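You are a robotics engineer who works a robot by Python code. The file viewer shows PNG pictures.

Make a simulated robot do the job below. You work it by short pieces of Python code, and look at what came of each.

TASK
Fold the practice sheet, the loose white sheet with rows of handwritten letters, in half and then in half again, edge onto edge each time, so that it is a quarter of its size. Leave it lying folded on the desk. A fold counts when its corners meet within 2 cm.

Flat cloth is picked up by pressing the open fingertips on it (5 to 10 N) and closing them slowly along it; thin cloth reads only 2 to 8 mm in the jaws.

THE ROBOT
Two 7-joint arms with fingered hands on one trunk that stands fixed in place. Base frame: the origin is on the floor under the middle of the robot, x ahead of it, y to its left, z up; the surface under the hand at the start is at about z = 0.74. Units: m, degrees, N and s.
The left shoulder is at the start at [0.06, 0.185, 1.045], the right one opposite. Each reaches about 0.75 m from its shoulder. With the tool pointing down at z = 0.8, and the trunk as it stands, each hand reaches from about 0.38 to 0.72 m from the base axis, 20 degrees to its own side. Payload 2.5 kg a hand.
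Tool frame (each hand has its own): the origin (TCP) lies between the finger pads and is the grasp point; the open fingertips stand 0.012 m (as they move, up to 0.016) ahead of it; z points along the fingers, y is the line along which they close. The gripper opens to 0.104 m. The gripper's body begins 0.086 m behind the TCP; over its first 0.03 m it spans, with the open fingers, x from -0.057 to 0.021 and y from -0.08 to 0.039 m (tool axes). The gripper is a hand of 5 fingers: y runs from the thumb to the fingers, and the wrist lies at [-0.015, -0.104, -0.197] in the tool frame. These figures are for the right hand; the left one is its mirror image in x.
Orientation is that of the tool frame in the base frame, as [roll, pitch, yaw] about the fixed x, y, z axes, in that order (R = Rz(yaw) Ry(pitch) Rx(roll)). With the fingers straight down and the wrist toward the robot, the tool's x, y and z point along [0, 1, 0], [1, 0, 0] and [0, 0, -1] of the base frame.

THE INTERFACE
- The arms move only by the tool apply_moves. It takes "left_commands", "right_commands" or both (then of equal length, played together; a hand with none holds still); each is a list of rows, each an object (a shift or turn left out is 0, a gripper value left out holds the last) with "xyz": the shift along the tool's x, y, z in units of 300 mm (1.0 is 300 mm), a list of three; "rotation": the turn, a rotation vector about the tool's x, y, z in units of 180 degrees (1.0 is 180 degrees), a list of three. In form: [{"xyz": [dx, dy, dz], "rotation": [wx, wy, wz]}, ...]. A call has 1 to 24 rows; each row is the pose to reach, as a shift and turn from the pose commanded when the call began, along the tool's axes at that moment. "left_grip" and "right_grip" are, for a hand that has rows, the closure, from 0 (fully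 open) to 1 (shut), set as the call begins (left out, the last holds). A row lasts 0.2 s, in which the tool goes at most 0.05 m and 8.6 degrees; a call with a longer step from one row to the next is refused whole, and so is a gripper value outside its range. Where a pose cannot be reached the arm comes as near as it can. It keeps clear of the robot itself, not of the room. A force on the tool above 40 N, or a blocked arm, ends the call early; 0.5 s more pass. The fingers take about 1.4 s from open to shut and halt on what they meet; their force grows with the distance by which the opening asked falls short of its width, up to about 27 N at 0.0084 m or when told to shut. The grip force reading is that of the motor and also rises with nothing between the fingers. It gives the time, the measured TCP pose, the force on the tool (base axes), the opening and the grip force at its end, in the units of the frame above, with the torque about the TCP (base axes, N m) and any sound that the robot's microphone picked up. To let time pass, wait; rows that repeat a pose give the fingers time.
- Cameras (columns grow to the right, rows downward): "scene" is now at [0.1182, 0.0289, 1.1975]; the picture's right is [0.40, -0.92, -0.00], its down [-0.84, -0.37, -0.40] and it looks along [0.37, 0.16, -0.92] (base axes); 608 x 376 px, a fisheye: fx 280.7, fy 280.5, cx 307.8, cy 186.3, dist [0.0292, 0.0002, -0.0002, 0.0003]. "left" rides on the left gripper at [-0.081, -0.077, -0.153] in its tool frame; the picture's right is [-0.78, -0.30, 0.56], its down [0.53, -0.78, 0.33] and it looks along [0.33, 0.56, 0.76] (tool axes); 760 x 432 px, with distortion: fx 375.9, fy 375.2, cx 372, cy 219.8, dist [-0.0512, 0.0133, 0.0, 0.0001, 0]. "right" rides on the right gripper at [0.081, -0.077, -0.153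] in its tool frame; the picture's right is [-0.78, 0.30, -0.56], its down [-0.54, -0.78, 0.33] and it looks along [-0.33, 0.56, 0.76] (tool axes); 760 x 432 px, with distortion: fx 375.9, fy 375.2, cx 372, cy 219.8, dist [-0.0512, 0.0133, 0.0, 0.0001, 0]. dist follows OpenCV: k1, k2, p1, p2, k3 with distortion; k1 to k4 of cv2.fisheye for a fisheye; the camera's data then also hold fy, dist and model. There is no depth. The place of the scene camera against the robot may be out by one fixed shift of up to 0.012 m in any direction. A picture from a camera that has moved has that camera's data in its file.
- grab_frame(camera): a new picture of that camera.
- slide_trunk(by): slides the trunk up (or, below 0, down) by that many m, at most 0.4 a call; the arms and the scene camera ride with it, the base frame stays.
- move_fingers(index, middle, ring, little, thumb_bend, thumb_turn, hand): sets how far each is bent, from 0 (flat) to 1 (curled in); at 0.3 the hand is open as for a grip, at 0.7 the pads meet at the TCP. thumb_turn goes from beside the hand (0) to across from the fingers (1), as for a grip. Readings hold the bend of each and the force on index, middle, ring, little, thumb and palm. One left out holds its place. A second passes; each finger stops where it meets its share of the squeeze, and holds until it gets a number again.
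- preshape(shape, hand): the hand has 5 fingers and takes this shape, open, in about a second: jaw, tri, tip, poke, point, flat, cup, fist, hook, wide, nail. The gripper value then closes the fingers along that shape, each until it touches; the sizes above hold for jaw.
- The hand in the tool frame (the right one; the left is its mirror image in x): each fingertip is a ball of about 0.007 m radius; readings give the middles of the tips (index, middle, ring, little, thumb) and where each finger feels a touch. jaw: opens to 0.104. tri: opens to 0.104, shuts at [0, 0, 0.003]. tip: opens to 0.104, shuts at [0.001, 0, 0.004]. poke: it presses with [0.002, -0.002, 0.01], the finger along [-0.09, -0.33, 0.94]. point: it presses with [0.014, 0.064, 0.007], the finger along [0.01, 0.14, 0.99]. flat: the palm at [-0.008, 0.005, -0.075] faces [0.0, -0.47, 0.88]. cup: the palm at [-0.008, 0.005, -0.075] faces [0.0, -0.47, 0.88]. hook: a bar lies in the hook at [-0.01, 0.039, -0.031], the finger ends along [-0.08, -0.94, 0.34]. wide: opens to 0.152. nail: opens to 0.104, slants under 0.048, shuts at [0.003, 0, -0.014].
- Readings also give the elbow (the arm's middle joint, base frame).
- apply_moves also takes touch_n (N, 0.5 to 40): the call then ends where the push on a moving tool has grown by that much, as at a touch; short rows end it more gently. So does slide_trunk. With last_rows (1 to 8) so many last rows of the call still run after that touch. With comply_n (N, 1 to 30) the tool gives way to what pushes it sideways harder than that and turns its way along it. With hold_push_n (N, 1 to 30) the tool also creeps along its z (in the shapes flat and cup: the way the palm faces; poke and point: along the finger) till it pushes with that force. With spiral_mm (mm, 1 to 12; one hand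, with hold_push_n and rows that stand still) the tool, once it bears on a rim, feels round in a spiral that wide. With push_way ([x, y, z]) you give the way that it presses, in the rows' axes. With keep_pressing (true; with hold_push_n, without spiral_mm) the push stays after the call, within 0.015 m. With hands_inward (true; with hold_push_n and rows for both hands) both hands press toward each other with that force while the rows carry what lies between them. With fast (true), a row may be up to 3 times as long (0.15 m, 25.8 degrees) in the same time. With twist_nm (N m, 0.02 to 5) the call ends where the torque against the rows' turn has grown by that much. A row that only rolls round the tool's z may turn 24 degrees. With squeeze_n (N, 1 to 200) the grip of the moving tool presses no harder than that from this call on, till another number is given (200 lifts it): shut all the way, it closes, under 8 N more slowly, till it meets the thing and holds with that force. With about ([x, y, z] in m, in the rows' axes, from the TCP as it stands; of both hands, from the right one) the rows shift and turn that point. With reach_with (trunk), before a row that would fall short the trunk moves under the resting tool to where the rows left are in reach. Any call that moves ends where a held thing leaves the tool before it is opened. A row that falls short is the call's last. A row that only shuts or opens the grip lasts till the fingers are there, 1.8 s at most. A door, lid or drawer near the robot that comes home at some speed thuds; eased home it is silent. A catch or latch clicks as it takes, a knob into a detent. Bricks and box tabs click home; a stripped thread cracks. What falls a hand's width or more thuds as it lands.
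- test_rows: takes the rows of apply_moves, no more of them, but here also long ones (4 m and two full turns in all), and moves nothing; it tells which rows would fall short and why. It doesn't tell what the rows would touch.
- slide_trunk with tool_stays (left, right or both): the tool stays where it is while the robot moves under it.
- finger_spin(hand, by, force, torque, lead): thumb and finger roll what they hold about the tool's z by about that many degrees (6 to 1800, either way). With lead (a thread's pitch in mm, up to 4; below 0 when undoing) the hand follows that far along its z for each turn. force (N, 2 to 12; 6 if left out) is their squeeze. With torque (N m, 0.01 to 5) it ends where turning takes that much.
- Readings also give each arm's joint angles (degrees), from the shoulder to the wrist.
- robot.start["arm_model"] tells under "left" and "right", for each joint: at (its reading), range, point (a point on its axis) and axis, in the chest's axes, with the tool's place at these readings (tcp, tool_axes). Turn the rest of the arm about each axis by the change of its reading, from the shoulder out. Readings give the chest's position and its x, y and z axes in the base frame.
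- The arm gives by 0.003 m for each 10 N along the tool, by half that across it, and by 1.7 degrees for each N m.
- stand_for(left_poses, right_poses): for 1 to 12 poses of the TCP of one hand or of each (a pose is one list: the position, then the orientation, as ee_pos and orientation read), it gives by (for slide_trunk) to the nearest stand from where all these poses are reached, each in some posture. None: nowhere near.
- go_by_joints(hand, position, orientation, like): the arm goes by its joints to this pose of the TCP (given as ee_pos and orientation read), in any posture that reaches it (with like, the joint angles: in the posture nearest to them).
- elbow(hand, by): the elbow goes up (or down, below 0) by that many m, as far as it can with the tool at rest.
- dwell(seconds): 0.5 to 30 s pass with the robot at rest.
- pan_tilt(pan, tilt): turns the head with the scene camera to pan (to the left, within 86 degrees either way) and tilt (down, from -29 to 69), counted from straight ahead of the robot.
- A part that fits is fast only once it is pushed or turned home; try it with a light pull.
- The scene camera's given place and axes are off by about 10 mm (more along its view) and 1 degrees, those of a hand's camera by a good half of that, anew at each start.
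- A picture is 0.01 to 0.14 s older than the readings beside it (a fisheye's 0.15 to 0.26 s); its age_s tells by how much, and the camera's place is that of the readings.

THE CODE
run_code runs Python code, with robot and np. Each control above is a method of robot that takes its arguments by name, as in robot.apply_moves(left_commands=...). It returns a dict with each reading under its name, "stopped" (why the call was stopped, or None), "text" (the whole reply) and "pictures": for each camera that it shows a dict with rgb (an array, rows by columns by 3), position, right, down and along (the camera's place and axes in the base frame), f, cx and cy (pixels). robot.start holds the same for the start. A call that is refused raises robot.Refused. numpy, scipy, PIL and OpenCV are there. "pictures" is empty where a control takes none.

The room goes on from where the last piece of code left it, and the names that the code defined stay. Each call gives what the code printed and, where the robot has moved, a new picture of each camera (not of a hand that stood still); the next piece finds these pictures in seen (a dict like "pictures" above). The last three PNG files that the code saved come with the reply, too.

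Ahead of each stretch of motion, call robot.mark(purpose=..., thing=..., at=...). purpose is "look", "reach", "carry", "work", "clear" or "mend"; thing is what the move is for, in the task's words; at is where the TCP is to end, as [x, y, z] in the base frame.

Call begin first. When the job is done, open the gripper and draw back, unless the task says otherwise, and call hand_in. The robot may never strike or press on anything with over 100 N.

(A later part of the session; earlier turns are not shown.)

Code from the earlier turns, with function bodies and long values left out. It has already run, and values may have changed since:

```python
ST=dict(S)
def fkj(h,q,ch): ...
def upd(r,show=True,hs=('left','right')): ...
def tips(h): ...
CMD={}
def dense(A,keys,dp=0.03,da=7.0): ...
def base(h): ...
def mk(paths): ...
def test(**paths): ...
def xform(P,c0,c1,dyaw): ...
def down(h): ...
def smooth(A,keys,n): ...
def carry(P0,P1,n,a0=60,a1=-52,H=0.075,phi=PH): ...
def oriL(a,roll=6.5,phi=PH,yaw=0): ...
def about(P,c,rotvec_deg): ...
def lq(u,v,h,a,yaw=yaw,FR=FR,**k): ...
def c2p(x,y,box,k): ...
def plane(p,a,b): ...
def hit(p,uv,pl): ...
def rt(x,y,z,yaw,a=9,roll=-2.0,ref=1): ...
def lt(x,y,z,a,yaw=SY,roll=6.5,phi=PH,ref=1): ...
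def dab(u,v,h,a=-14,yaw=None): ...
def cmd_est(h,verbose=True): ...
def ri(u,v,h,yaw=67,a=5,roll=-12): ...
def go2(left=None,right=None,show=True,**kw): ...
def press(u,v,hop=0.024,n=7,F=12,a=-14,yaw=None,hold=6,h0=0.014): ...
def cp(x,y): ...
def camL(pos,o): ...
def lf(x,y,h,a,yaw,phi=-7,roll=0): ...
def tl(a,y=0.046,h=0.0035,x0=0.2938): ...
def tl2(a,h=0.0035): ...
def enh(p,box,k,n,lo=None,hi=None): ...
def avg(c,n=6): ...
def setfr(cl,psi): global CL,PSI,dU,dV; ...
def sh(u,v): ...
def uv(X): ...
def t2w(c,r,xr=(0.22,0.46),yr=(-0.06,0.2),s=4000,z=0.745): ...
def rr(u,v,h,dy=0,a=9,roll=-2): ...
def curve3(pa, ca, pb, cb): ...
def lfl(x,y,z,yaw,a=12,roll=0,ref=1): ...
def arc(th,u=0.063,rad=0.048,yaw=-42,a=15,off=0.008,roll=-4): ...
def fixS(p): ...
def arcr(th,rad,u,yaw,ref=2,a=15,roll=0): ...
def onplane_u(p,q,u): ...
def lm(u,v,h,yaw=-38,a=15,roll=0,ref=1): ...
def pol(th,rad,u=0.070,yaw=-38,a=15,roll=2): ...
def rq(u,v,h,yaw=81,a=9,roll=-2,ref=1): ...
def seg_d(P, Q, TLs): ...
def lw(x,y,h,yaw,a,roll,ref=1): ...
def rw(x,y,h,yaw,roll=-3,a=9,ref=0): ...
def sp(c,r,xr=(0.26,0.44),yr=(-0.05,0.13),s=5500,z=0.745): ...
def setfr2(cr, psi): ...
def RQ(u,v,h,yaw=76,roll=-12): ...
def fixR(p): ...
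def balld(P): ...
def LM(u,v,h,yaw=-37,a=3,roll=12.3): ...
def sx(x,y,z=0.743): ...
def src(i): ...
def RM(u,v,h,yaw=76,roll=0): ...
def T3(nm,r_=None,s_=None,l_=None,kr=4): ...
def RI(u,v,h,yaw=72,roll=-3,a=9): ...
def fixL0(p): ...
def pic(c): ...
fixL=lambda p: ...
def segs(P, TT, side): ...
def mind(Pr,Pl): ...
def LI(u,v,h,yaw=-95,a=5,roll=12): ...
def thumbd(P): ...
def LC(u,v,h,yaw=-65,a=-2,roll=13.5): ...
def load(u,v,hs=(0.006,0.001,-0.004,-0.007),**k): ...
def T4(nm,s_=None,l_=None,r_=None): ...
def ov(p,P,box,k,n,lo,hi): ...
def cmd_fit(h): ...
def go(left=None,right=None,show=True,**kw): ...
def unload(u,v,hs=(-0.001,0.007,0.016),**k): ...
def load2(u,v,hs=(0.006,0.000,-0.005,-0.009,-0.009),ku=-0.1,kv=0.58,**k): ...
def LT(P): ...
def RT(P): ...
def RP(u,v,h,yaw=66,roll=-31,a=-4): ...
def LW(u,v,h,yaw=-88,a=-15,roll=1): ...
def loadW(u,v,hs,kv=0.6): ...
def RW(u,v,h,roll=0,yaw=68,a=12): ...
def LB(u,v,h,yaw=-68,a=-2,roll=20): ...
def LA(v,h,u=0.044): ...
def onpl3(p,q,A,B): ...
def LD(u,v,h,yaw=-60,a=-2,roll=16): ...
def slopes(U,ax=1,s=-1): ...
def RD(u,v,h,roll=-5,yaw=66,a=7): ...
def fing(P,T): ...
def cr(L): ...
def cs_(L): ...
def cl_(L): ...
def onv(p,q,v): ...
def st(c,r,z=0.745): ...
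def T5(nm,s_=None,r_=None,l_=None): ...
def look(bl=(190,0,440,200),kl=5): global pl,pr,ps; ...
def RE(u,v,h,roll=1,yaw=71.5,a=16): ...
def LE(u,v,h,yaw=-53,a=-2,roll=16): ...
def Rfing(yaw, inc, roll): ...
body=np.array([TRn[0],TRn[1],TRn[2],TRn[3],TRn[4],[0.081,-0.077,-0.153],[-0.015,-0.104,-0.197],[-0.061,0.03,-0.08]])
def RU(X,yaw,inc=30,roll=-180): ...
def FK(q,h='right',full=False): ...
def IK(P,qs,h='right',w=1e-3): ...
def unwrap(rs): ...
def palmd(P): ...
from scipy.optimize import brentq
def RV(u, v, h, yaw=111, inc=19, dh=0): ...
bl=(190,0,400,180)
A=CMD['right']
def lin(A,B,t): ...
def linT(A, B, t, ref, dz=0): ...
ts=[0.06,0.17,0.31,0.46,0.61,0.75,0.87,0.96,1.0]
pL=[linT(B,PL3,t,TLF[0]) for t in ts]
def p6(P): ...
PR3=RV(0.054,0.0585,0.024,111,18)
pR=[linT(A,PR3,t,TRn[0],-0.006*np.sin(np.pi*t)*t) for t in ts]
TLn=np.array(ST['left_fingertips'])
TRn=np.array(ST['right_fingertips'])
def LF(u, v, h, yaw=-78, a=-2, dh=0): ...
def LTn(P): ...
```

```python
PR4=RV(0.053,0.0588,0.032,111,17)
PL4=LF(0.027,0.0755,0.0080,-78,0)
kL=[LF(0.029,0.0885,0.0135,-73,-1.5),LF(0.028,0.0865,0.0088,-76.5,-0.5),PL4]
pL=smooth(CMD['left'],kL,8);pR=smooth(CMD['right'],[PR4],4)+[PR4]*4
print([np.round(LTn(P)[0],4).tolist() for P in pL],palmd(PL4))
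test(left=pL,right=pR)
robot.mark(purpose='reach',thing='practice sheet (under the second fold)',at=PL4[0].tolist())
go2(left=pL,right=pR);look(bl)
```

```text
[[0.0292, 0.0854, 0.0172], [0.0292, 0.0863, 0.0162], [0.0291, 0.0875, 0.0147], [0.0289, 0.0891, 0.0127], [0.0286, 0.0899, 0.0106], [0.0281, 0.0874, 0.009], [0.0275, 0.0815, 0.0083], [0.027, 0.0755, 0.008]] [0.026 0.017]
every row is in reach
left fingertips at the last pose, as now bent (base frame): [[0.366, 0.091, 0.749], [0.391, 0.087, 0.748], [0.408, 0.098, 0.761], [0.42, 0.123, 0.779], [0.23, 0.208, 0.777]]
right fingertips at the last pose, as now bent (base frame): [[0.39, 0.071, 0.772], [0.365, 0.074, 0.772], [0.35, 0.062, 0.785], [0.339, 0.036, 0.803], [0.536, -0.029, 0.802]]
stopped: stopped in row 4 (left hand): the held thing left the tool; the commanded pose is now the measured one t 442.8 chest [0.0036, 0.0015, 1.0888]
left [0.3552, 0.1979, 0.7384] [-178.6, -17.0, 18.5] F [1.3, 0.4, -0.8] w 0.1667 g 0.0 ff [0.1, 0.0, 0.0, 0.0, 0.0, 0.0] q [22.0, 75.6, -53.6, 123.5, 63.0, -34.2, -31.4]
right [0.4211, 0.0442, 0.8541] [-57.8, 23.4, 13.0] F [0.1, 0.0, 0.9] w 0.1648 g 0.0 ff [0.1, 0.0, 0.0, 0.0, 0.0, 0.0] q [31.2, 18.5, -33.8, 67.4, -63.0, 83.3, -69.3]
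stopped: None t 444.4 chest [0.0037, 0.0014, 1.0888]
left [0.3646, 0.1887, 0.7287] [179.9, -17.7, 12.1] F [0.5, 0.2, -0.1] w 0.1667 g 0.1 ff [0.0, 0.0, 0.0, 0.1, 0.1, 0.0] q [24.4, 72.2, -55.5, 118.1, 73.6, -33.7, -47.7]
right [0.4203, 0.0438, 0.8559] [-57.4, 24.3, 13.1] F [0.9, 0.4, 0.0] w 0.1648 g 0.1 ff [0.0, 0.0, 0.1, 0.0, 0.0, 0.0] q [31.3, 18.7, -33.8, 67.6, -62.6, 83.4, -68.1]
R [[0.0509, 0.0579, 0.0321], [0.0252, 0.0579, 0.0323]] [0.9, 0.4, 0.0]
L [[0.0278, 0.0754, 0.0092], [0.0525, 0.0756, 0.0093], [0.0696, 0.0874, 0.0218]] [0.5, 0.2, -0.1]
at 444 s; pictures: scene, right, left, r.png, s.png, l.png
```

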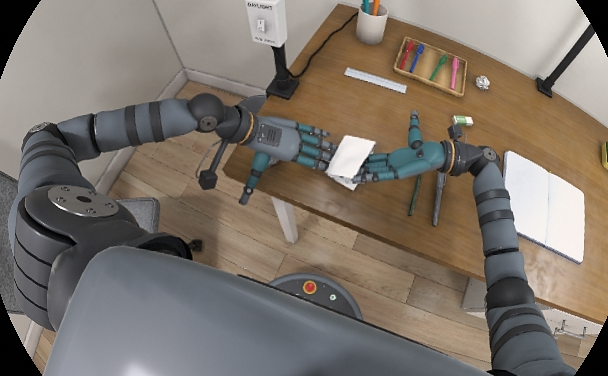

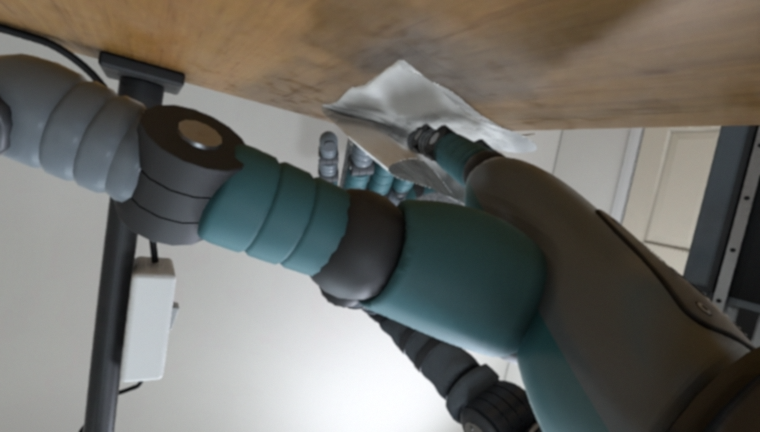

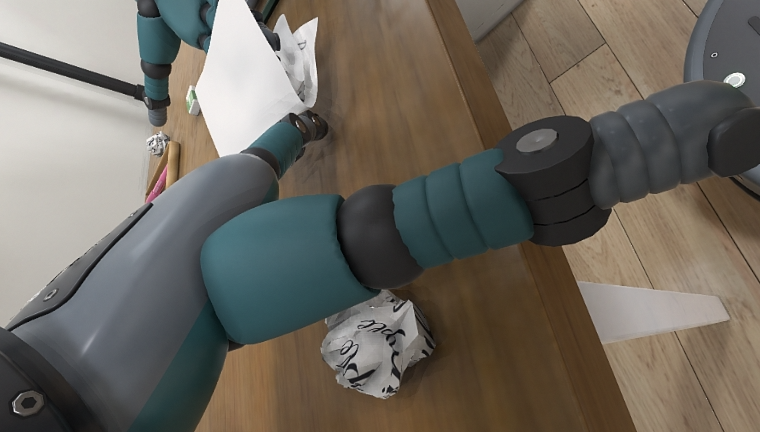

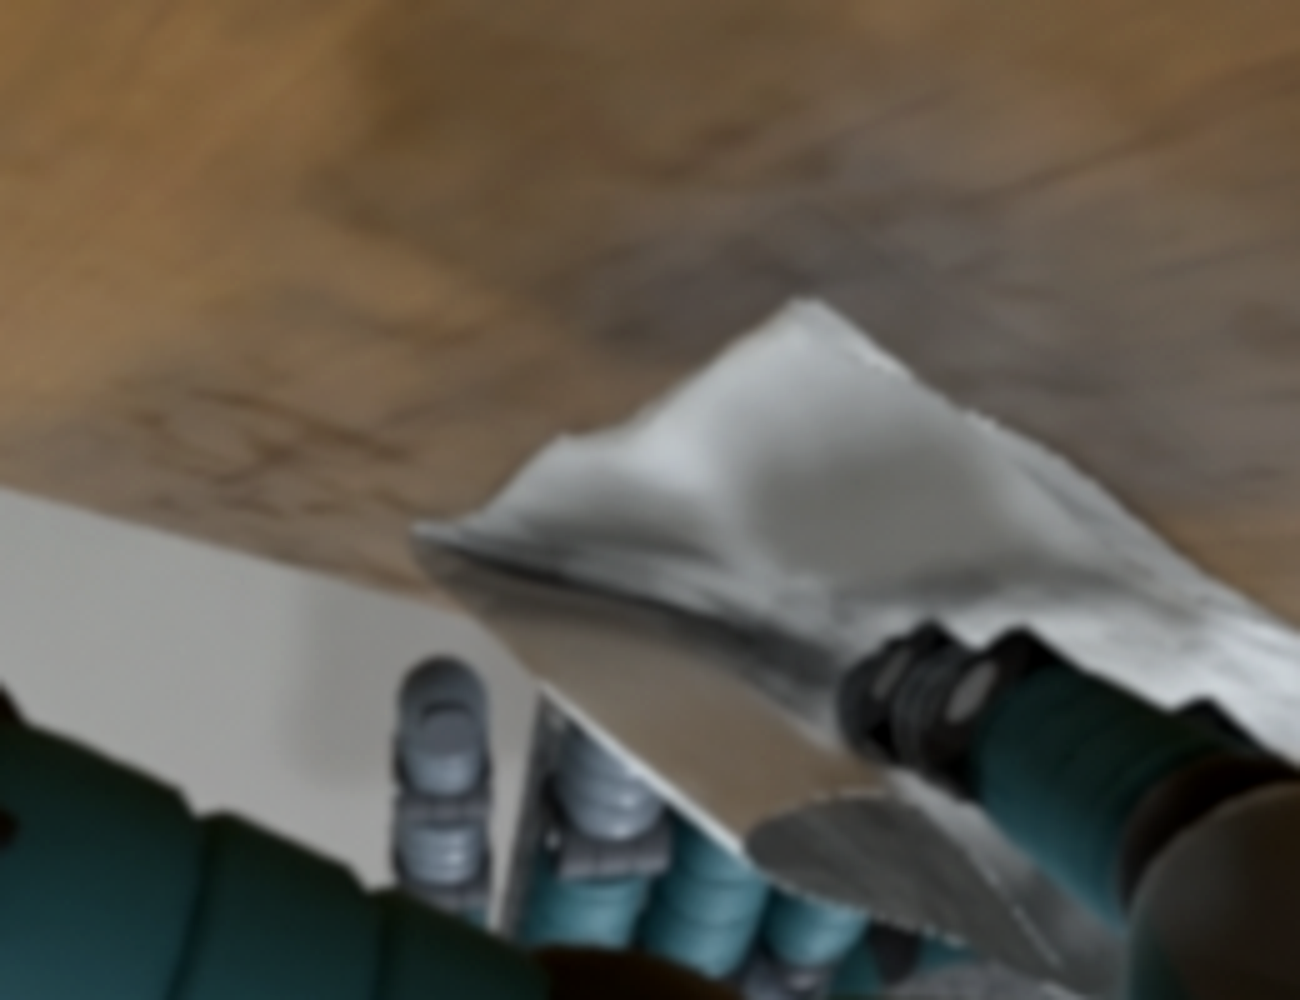

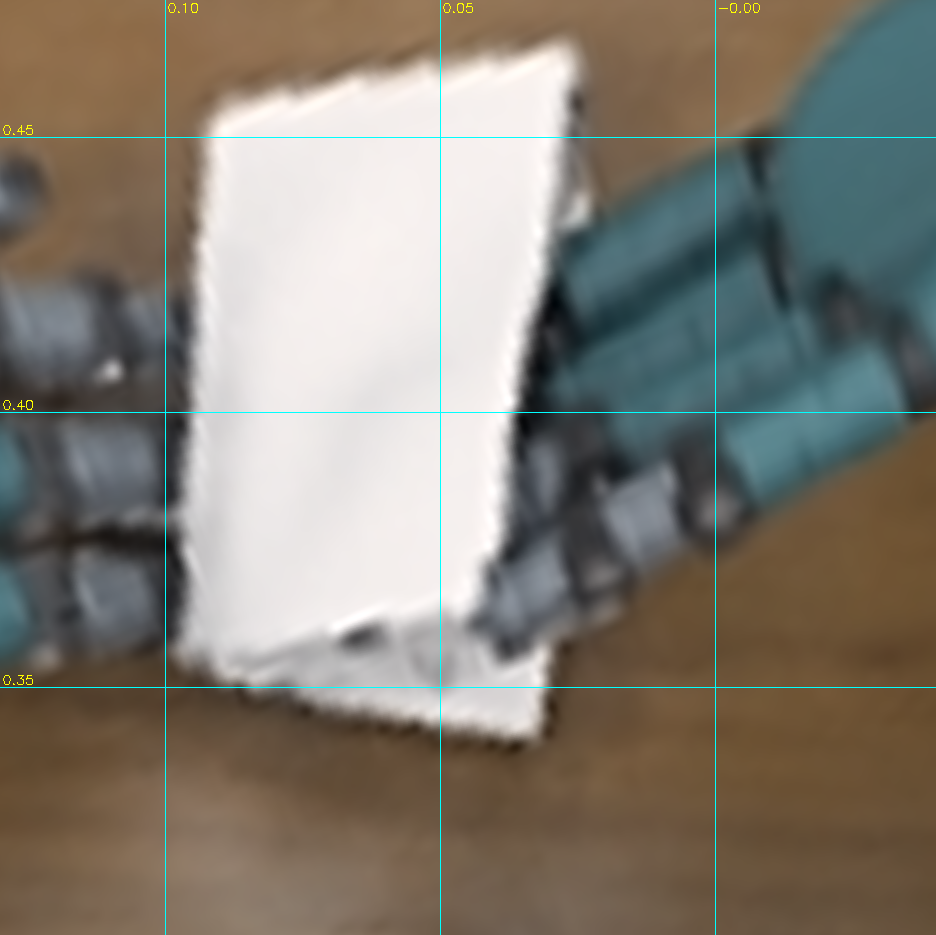

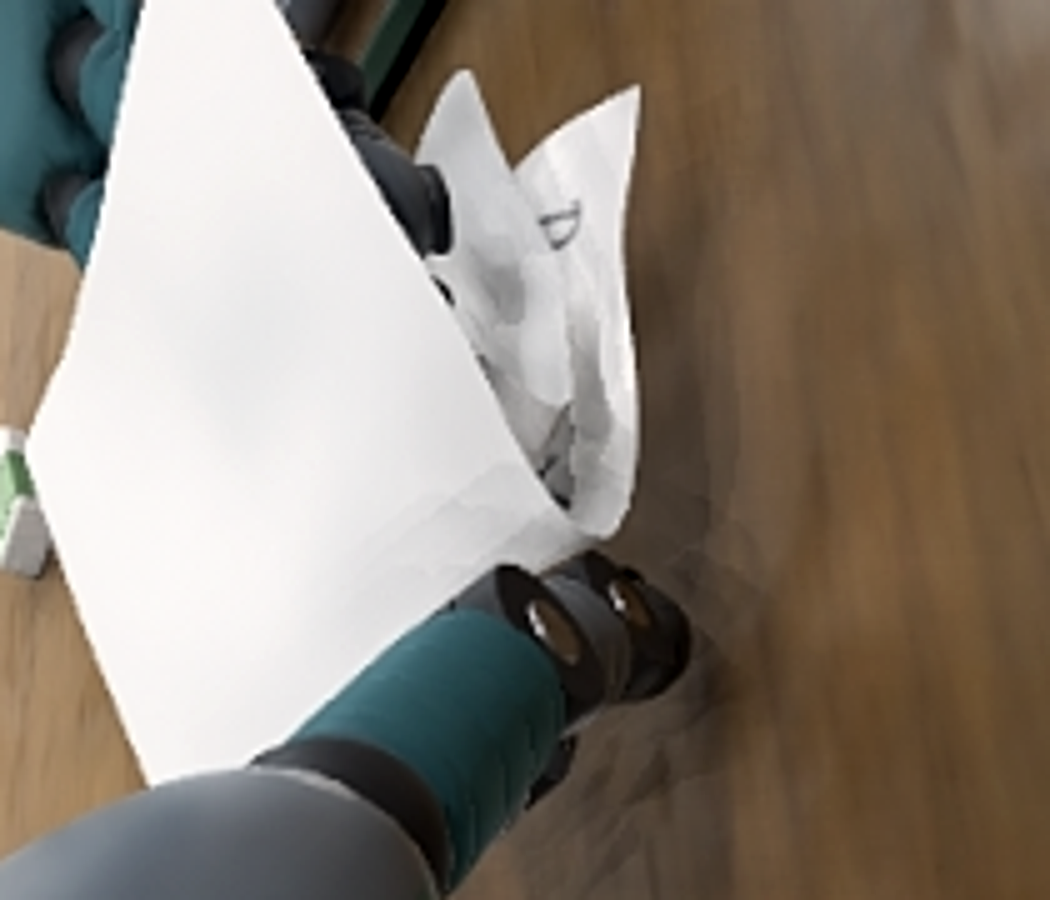

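```python
PR5=RV(0.054,0.0595,0.0075,111,17.5)
PL5=LF(0.026,0.0755,0.0072,-78,0)
pR=smooth(CMD['right'],[PR5],7);pL=smooth(CMD['left'],[PL5],3)
print(np.round(PR5[0]+body[4:]@PR5[1].T,3));test(left=pL,right=pR)
robot.mark(purpose='work',thing='practice sheet (bend the lower half at the second fold)',at=PR5[0].tolist())
go2(left=pL,right=pR);look(bl)
```

```text
[[ 0.536 -0.029  0.778]
 [ 0.527 -0.106  0.783]
 [ 0.452 -0.176  0.822]
 [ 0.353 -0.024  0.794]]
every row is in reach
left fingertips at the last pose, as now bent (base frame): [[0.366, 0.091, 0.747], [0.39, 0.087, 0.747], [0.407, 0.098, 0.76], [0.419, 0.123, 0.779], [0.228, 0.207, 0.776]]
right fingertips at the last pose, as now bent (base frame): [[0.391, 0.071, 0.747], [0.366, 0.074, 0.747], [0.351, 0.062, 0.761], [0.34, 0.037, 0.779], [0.537, -0.029, 0.778]]
stopped: stopped in row 5 (right hand): the held thing left the tool; the commanded pose is now the measured one t 445.7 chest [0.0037, 0.0015, 1.0888]
left [0.3625, 0.1889, 0.7272] [179.9, -17.7, 12.1] F [0.0, -0.4, -0.1] w 0.1667 g 0.1 ff [0.1, 0.0, 0.0, 0.0, 0.1, 0.1] q [24.1, 72.5, -55.5, 118.4, 73.4, -33.4, -47.6]
right [0.4216, 0.0443, 0.8466] [-58.0, 24.4, 12.9] F [-0.2, 0.1, -0.2] w 0.1649 g 0.0 ff [0.0, 0.0, 0.0, 0.0, 0.0, 0.0] q [31.4, 18.1, -34.3, 65.3, -63.1, 83.7, -70.0]
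stopped: stopped in row 4 (left hand): the held thing left the tool; the commanded pose is now the measured one t 447.0 chest [0.0036, 0.0015, 1.0888]
left [0.3613, 0.1889, 0.7266] [179.9, -17.1, 12.2] F [-0.7, 0.1, -0.2] w 0.1668 g 0.3 ff [0.1, 0.6, 0.0, 0.1, 0.0, 0.0] q [24.3, 72.4, -55.6, 117.8, 74.8, -33.7, -48.6]
right [0.4222, 0.0459, 0.8359] [-57.8, 24.2, 12.9] F [-0.5, -0.8, 0.7] w 0.1649 g 0.1 ff [0.0, 0.1, 0.1, 0.0, 0.0, 0.0] q [31.3, 17.3, -34.4, 62.8, -63.2, 83.9, -72.4]
stopped: None t 447.7 chest [0.0033, 0.0015, 1.0888]
left [0.3639, 0.1884, 0.7262] [179.9, -17.6, 12.1] F [0.1, 1.5, -0.8] w 0.1668 g 0.7 ff [0.1, 1.5, 0.1, 0.0, 0.1, 0.0] q [24.3, 72.2, -55.6, 118.0, 73.7, -33.6, -48.0]
right [0.422, 0.0456, 0.8329] [-58.4, 24.7, 12.6] F [0.2, -1.2, 3.4] w 0.1648 g 0.1 ff [0.0, 0.0, 0.0, 0.1, 0.0, 0.0] q [31.6, 17.3, -34.7, 62.4, -63.4, 83.8, -71.9]
R [[0.0532, 0.0598, 0.012], [0.0263, 0.0592, 0.0117]] [0.2, -1.2, 3.4]
L [[0.0271, 0.075, 0.0067], [0.0508, 0.0757, 0.0053], [0.069, 0.087, 0.0193]] [0.1, 1.5, -0.8]
at 448 s; pictures: scene, right, r.png, s.png, l.png
```

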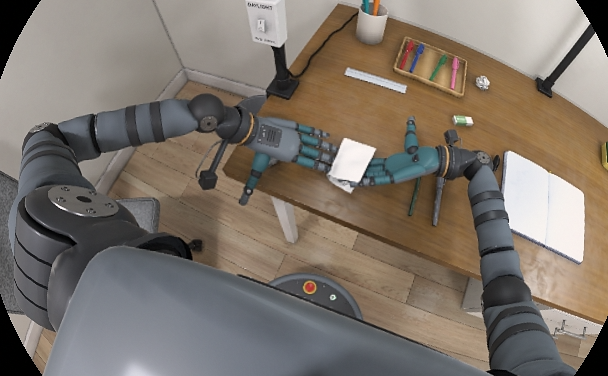

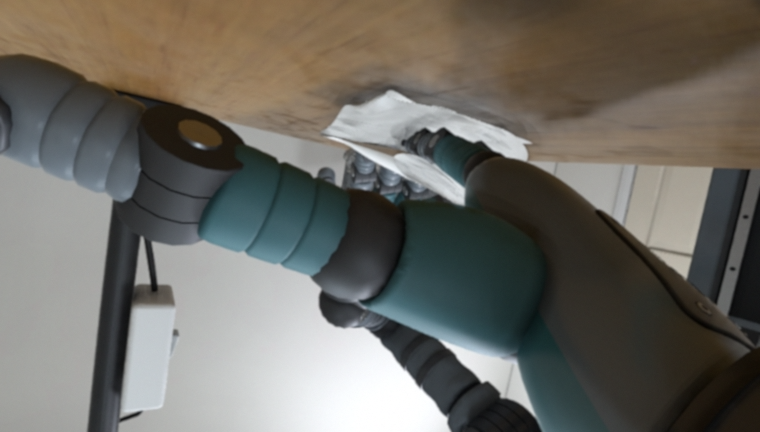

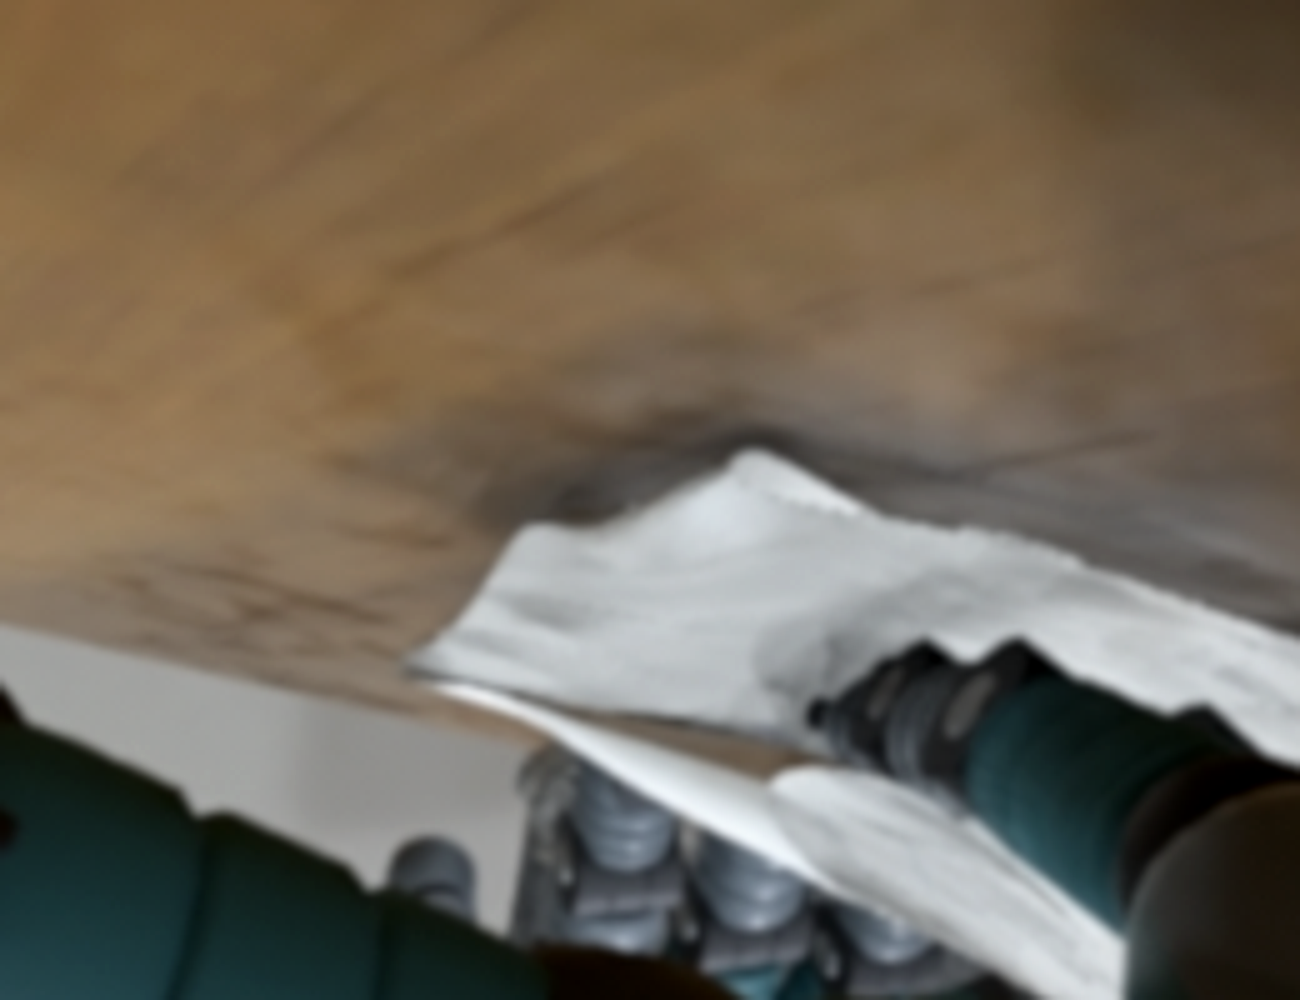

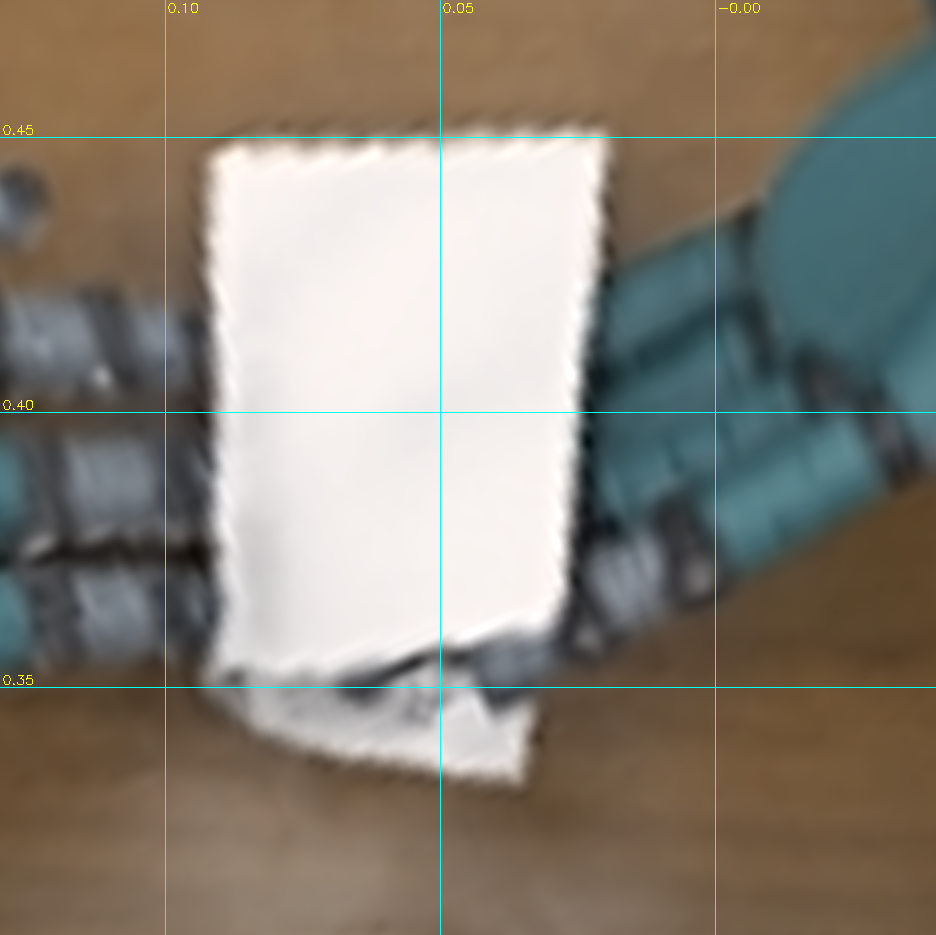

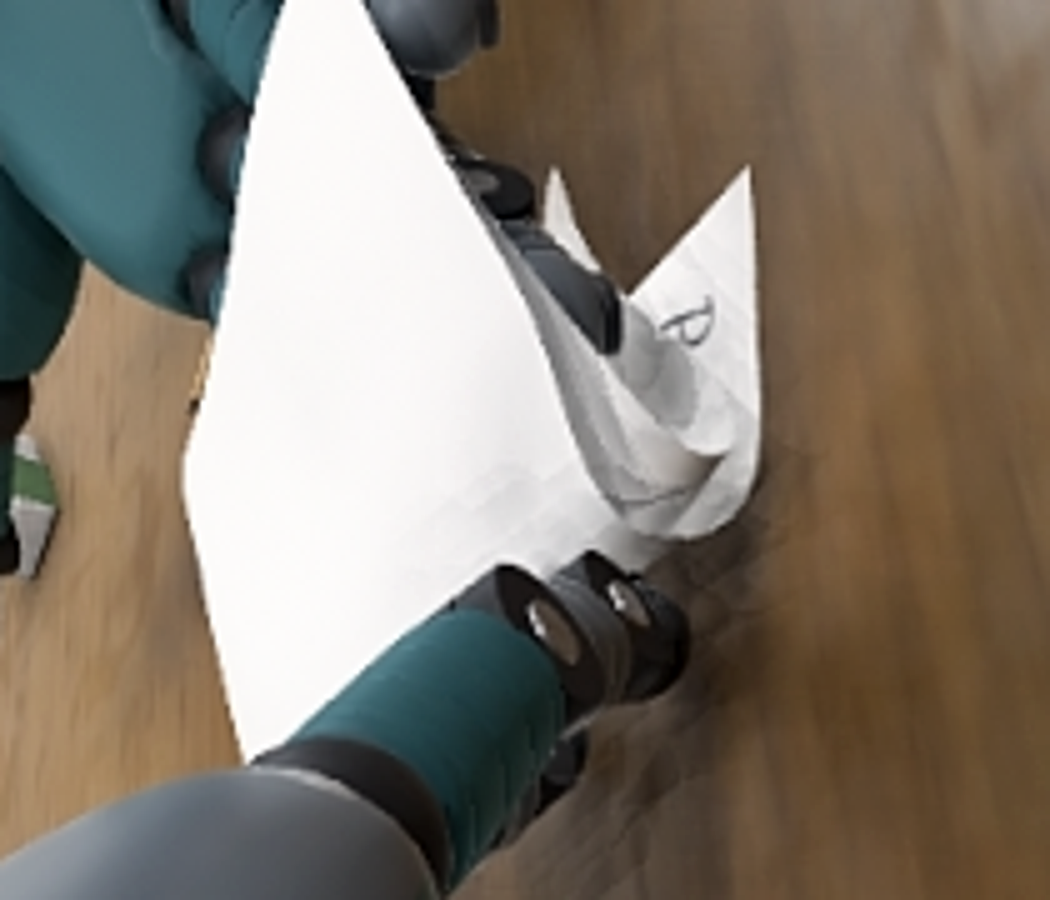

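```python
PL6=LF(0.026,0.0755,0.0175,-78,0)
pL=smooth(CMD['left'],[LF(0.026,0.0785,0.0095,-78,0),LF(0.026,0.078,0.0135,-78,0),PL6],6)
print([np.round(LTn(P)[0],4).tolist() for P in pL])
robot.mark(purpose='work',thing='practice sheet (bend the lower half at the second fold)',at=PL6[0].tolist())
go2(left=pL,right=[PR5]*6);look(bl)
```

```text
[[0.026, 0.077, 0.008], [0.026, 0.0785, 0.0095], [0.026, 0.0786, 0.0119], [0.026, 0.0776, 0.0144], [0.026, 0.0764, 0.0163], [0.026, 0.0755, 0.0175]]
stopped: stopped in row 4 (left hand): the held thing left the tool; the commanded pose is now the measured one t 448.7 chest [0.0036, 0.0016, 1.0888]
left [0.3635, 0.1916, 0.7285] [180.0, -17.5, 12.1] F [-0.4, 1.0, -0.9] w 0.1668 g 0.0 ff [0.0, 0.0, 0.1, 0.0, 0.0, 0.0] q [24.4, 72.8, -55.4, 118.0, 74.8, -33.6, -48.7]
right [0.4231, 0.0456, 0.8328] [-58.4, 24.7, 12.6] F [0.5, -0.5, 2.0] w 0.1642 g 0.2 ff [0.0, 0.0, 0.0, 0.1, 0.1, 0.0] q [31.5, 17.2, -34.8, 62.4, -63.5, 83.8, -72.0]
stopped: None t 449.9 chest [0.0035, 0.0014, 1.0888]
left [0.3626, 0.1897, 0.736] [-179.5, -17.5, 12.0] F [-1.5, 2.0, -4.0] w 0.1663 g 0.1 ff [0.1, 0.0, 0.0, 0.0, 0.0, 0.0] q [25.1, 73.0, -54.9, 119.5, 73.6, -35.2, -46.5]
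right [0.4224, 0.0447, 0.8324] [-57.6, 24.3, 12.8] F [0.6, -1.4, 4.3] w 0.1643 g 0.0 ff [0.1, 0.0, 0.1, 0.0, 0.1, 0.0] q [31.4, 17.1, -34.5, 61.8, -63.1, 84.3, -73.1]
R [[0.0534, 0.0596, 0.0133], [0.0278, 0.0594, 0.0113]] [0.6, -1.4, 4.3]
L [[0.0254, 0.0776, 0.014], [0.0503, 0.0787, 0.0126], [0.0679, 0.088, 0.0281]] [-1.5, 2.0, -4.0]
at 450 s; pictures: scene, left, r.png, s.png, l.png
```

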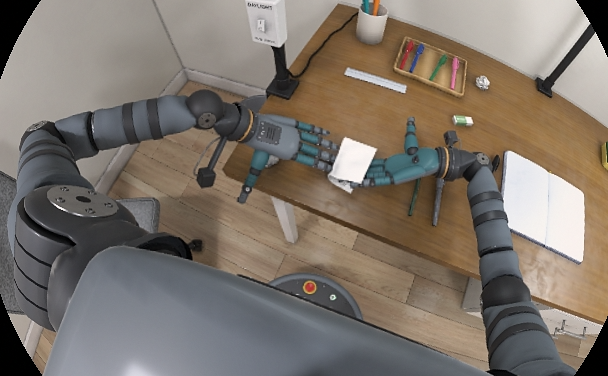

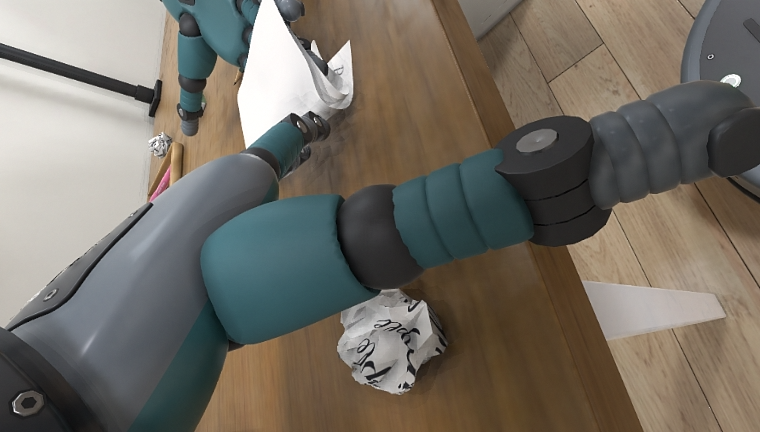

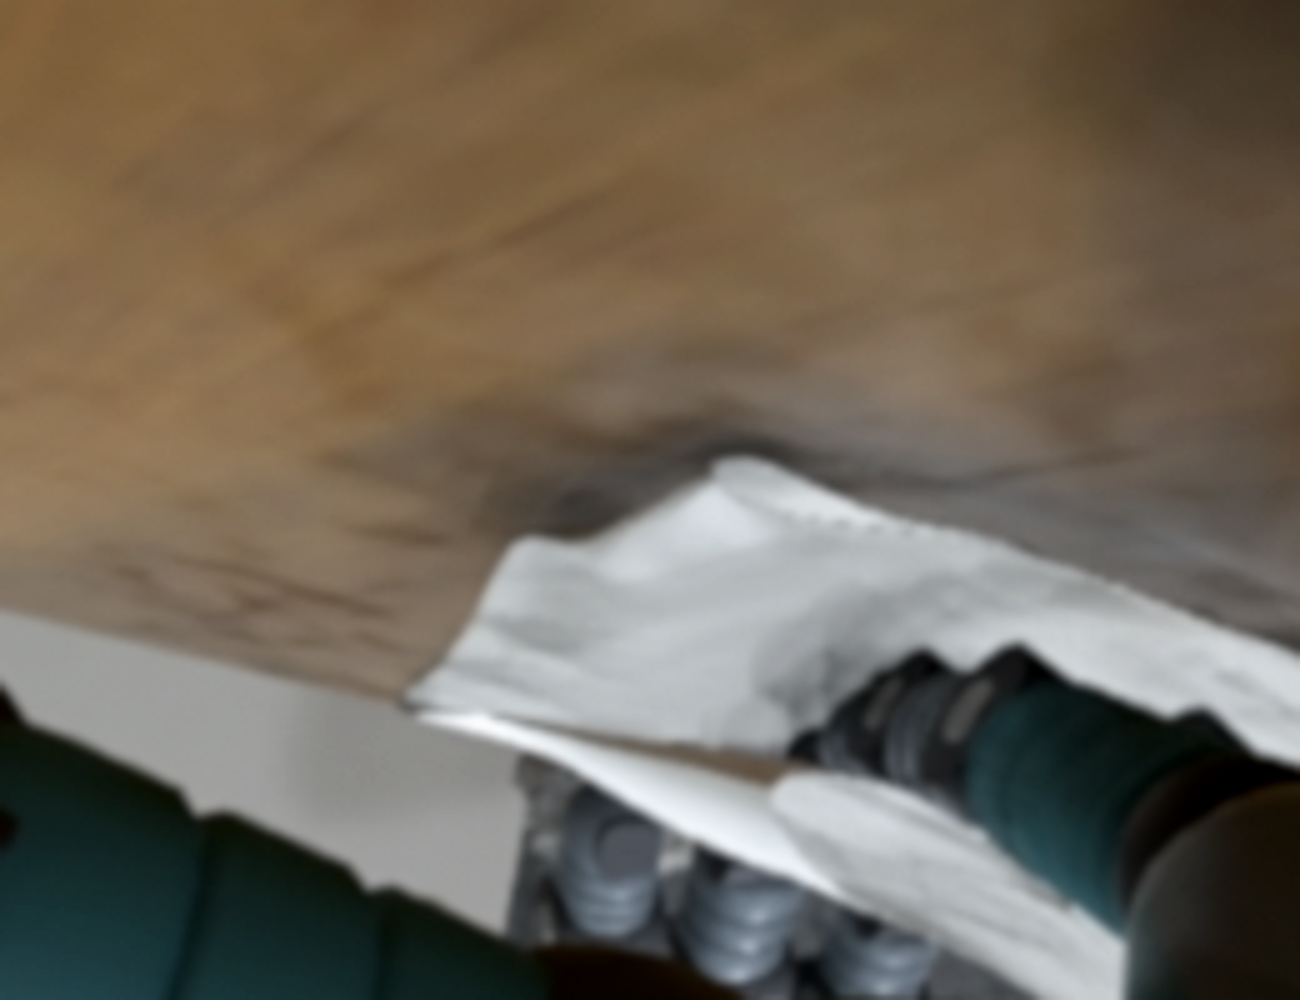

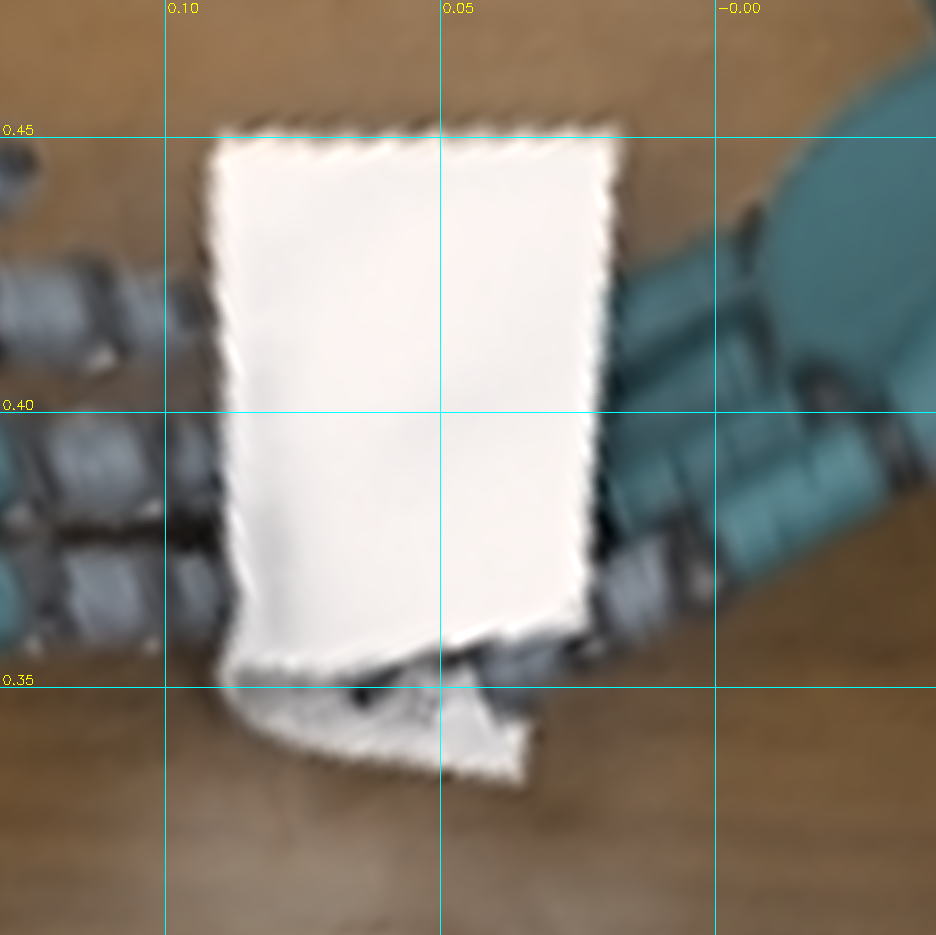

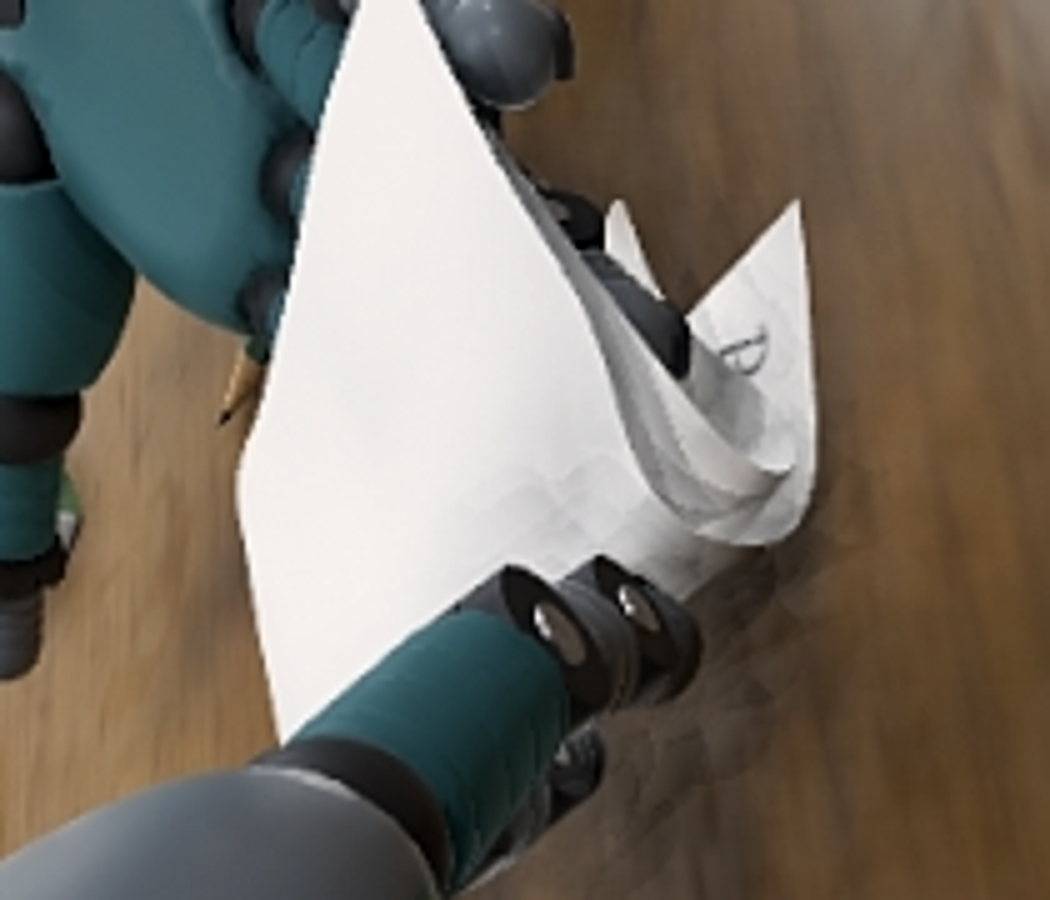

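```python
PL7=LF(0.062,0.103,0.030,-66,-2)
pL=smooth(CMD['left'],[LF(0.026,0.083,0.0145,-78,0),LF(0.031,0.095,0.018,-75,-0.5),PL7],8)
print([palmd(P).min().item() for P in pL]);test(left=pL)
robot.mark(purpose='reach',thing='practice sheet (far end of the second fold)',at=PL7[0].tolist())
go2(left=pL,right=[PR5]*8);look(bl)
```

```text
[0.021, 0.021, 0.025, 0.028, 0.03, 0.031, 0.032, 0.033]
every row is in reach
left fingertips at the last pose, as now bent (base frame): [[0.402, 0.115, 0.769], [0.427, 0.119, 0.767], [0.443, 0.13, 0.783], [0.449, 0.156, 0.803], [0.245, 0.197, 0.803]]
stopped: stopped in row 4 (left hand): the held thing left the tool; the commanded pose is now the measured one t 450.9 chest [0.0037, 0.0016, 1.0888]
left [0.3645, 0.1995, 0.7362] [179.9, -17.6, 12.9] F [-0.3, -0.1, 0.1] w 0.1666 g 0.0 ff [0.1, 0.0, 0.1, 0.0, 0.1, 0.0] q [24.5, 74.8, -54.6, 118.5, 77.2, -33.3, -49.6]
right [0.4211, 0.0457, 0.8318] [-57.6, 24.1, 12.9] F [0.4, -0.7, 0.9] w 0.1643 g 0.1 ff [0.0, 0.1, 0.0, 0.0, 0.0, 0.0] q [31.2, 17.0, -34.5, 61.8, -63.1, 84.2, -73.4]
stopped: None t 452.3 chest [0.0037, 0.0014, 1.0888]
left [0.38, 0.2105, 0.7536] [-177.5, -18.8, 23.7] F [-0.1, 0.0, -0.2] w 0.1666 g 0.1 ff [0.0, 0.0, 0.0, 0.0, 0.0, 0.0] q [24.5, 74.5, -51.2, 122.8, 59.0, -38.3, -23.9]
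right [0.4216, 0.0458, 0.8314] [-57.6, 24.1, 12.9] F [-0.6, -0.6, 0.7] w 0.1647 g 0.0 ff [0.0, 0.0, 0.0, 0.0, 0.0, 0.0] q [31.4, 17.0, -34.5, 61.5, -63.2, 84.3, -73.4]
R [[0.052, 0.0613, 0.008], [0.0272, 0.0616, 0.0081]] [-0.6, -0.6, 0.7]
L [[0.0607, 0.1035, 0.0293], [0.0864, 0.108, 0.0298], [0.1, 0.1228, 0.043]] [-0.1, 0.0, -0.2]
at 452 s; pictures: scene, left, r.png, s.png, l.png
```

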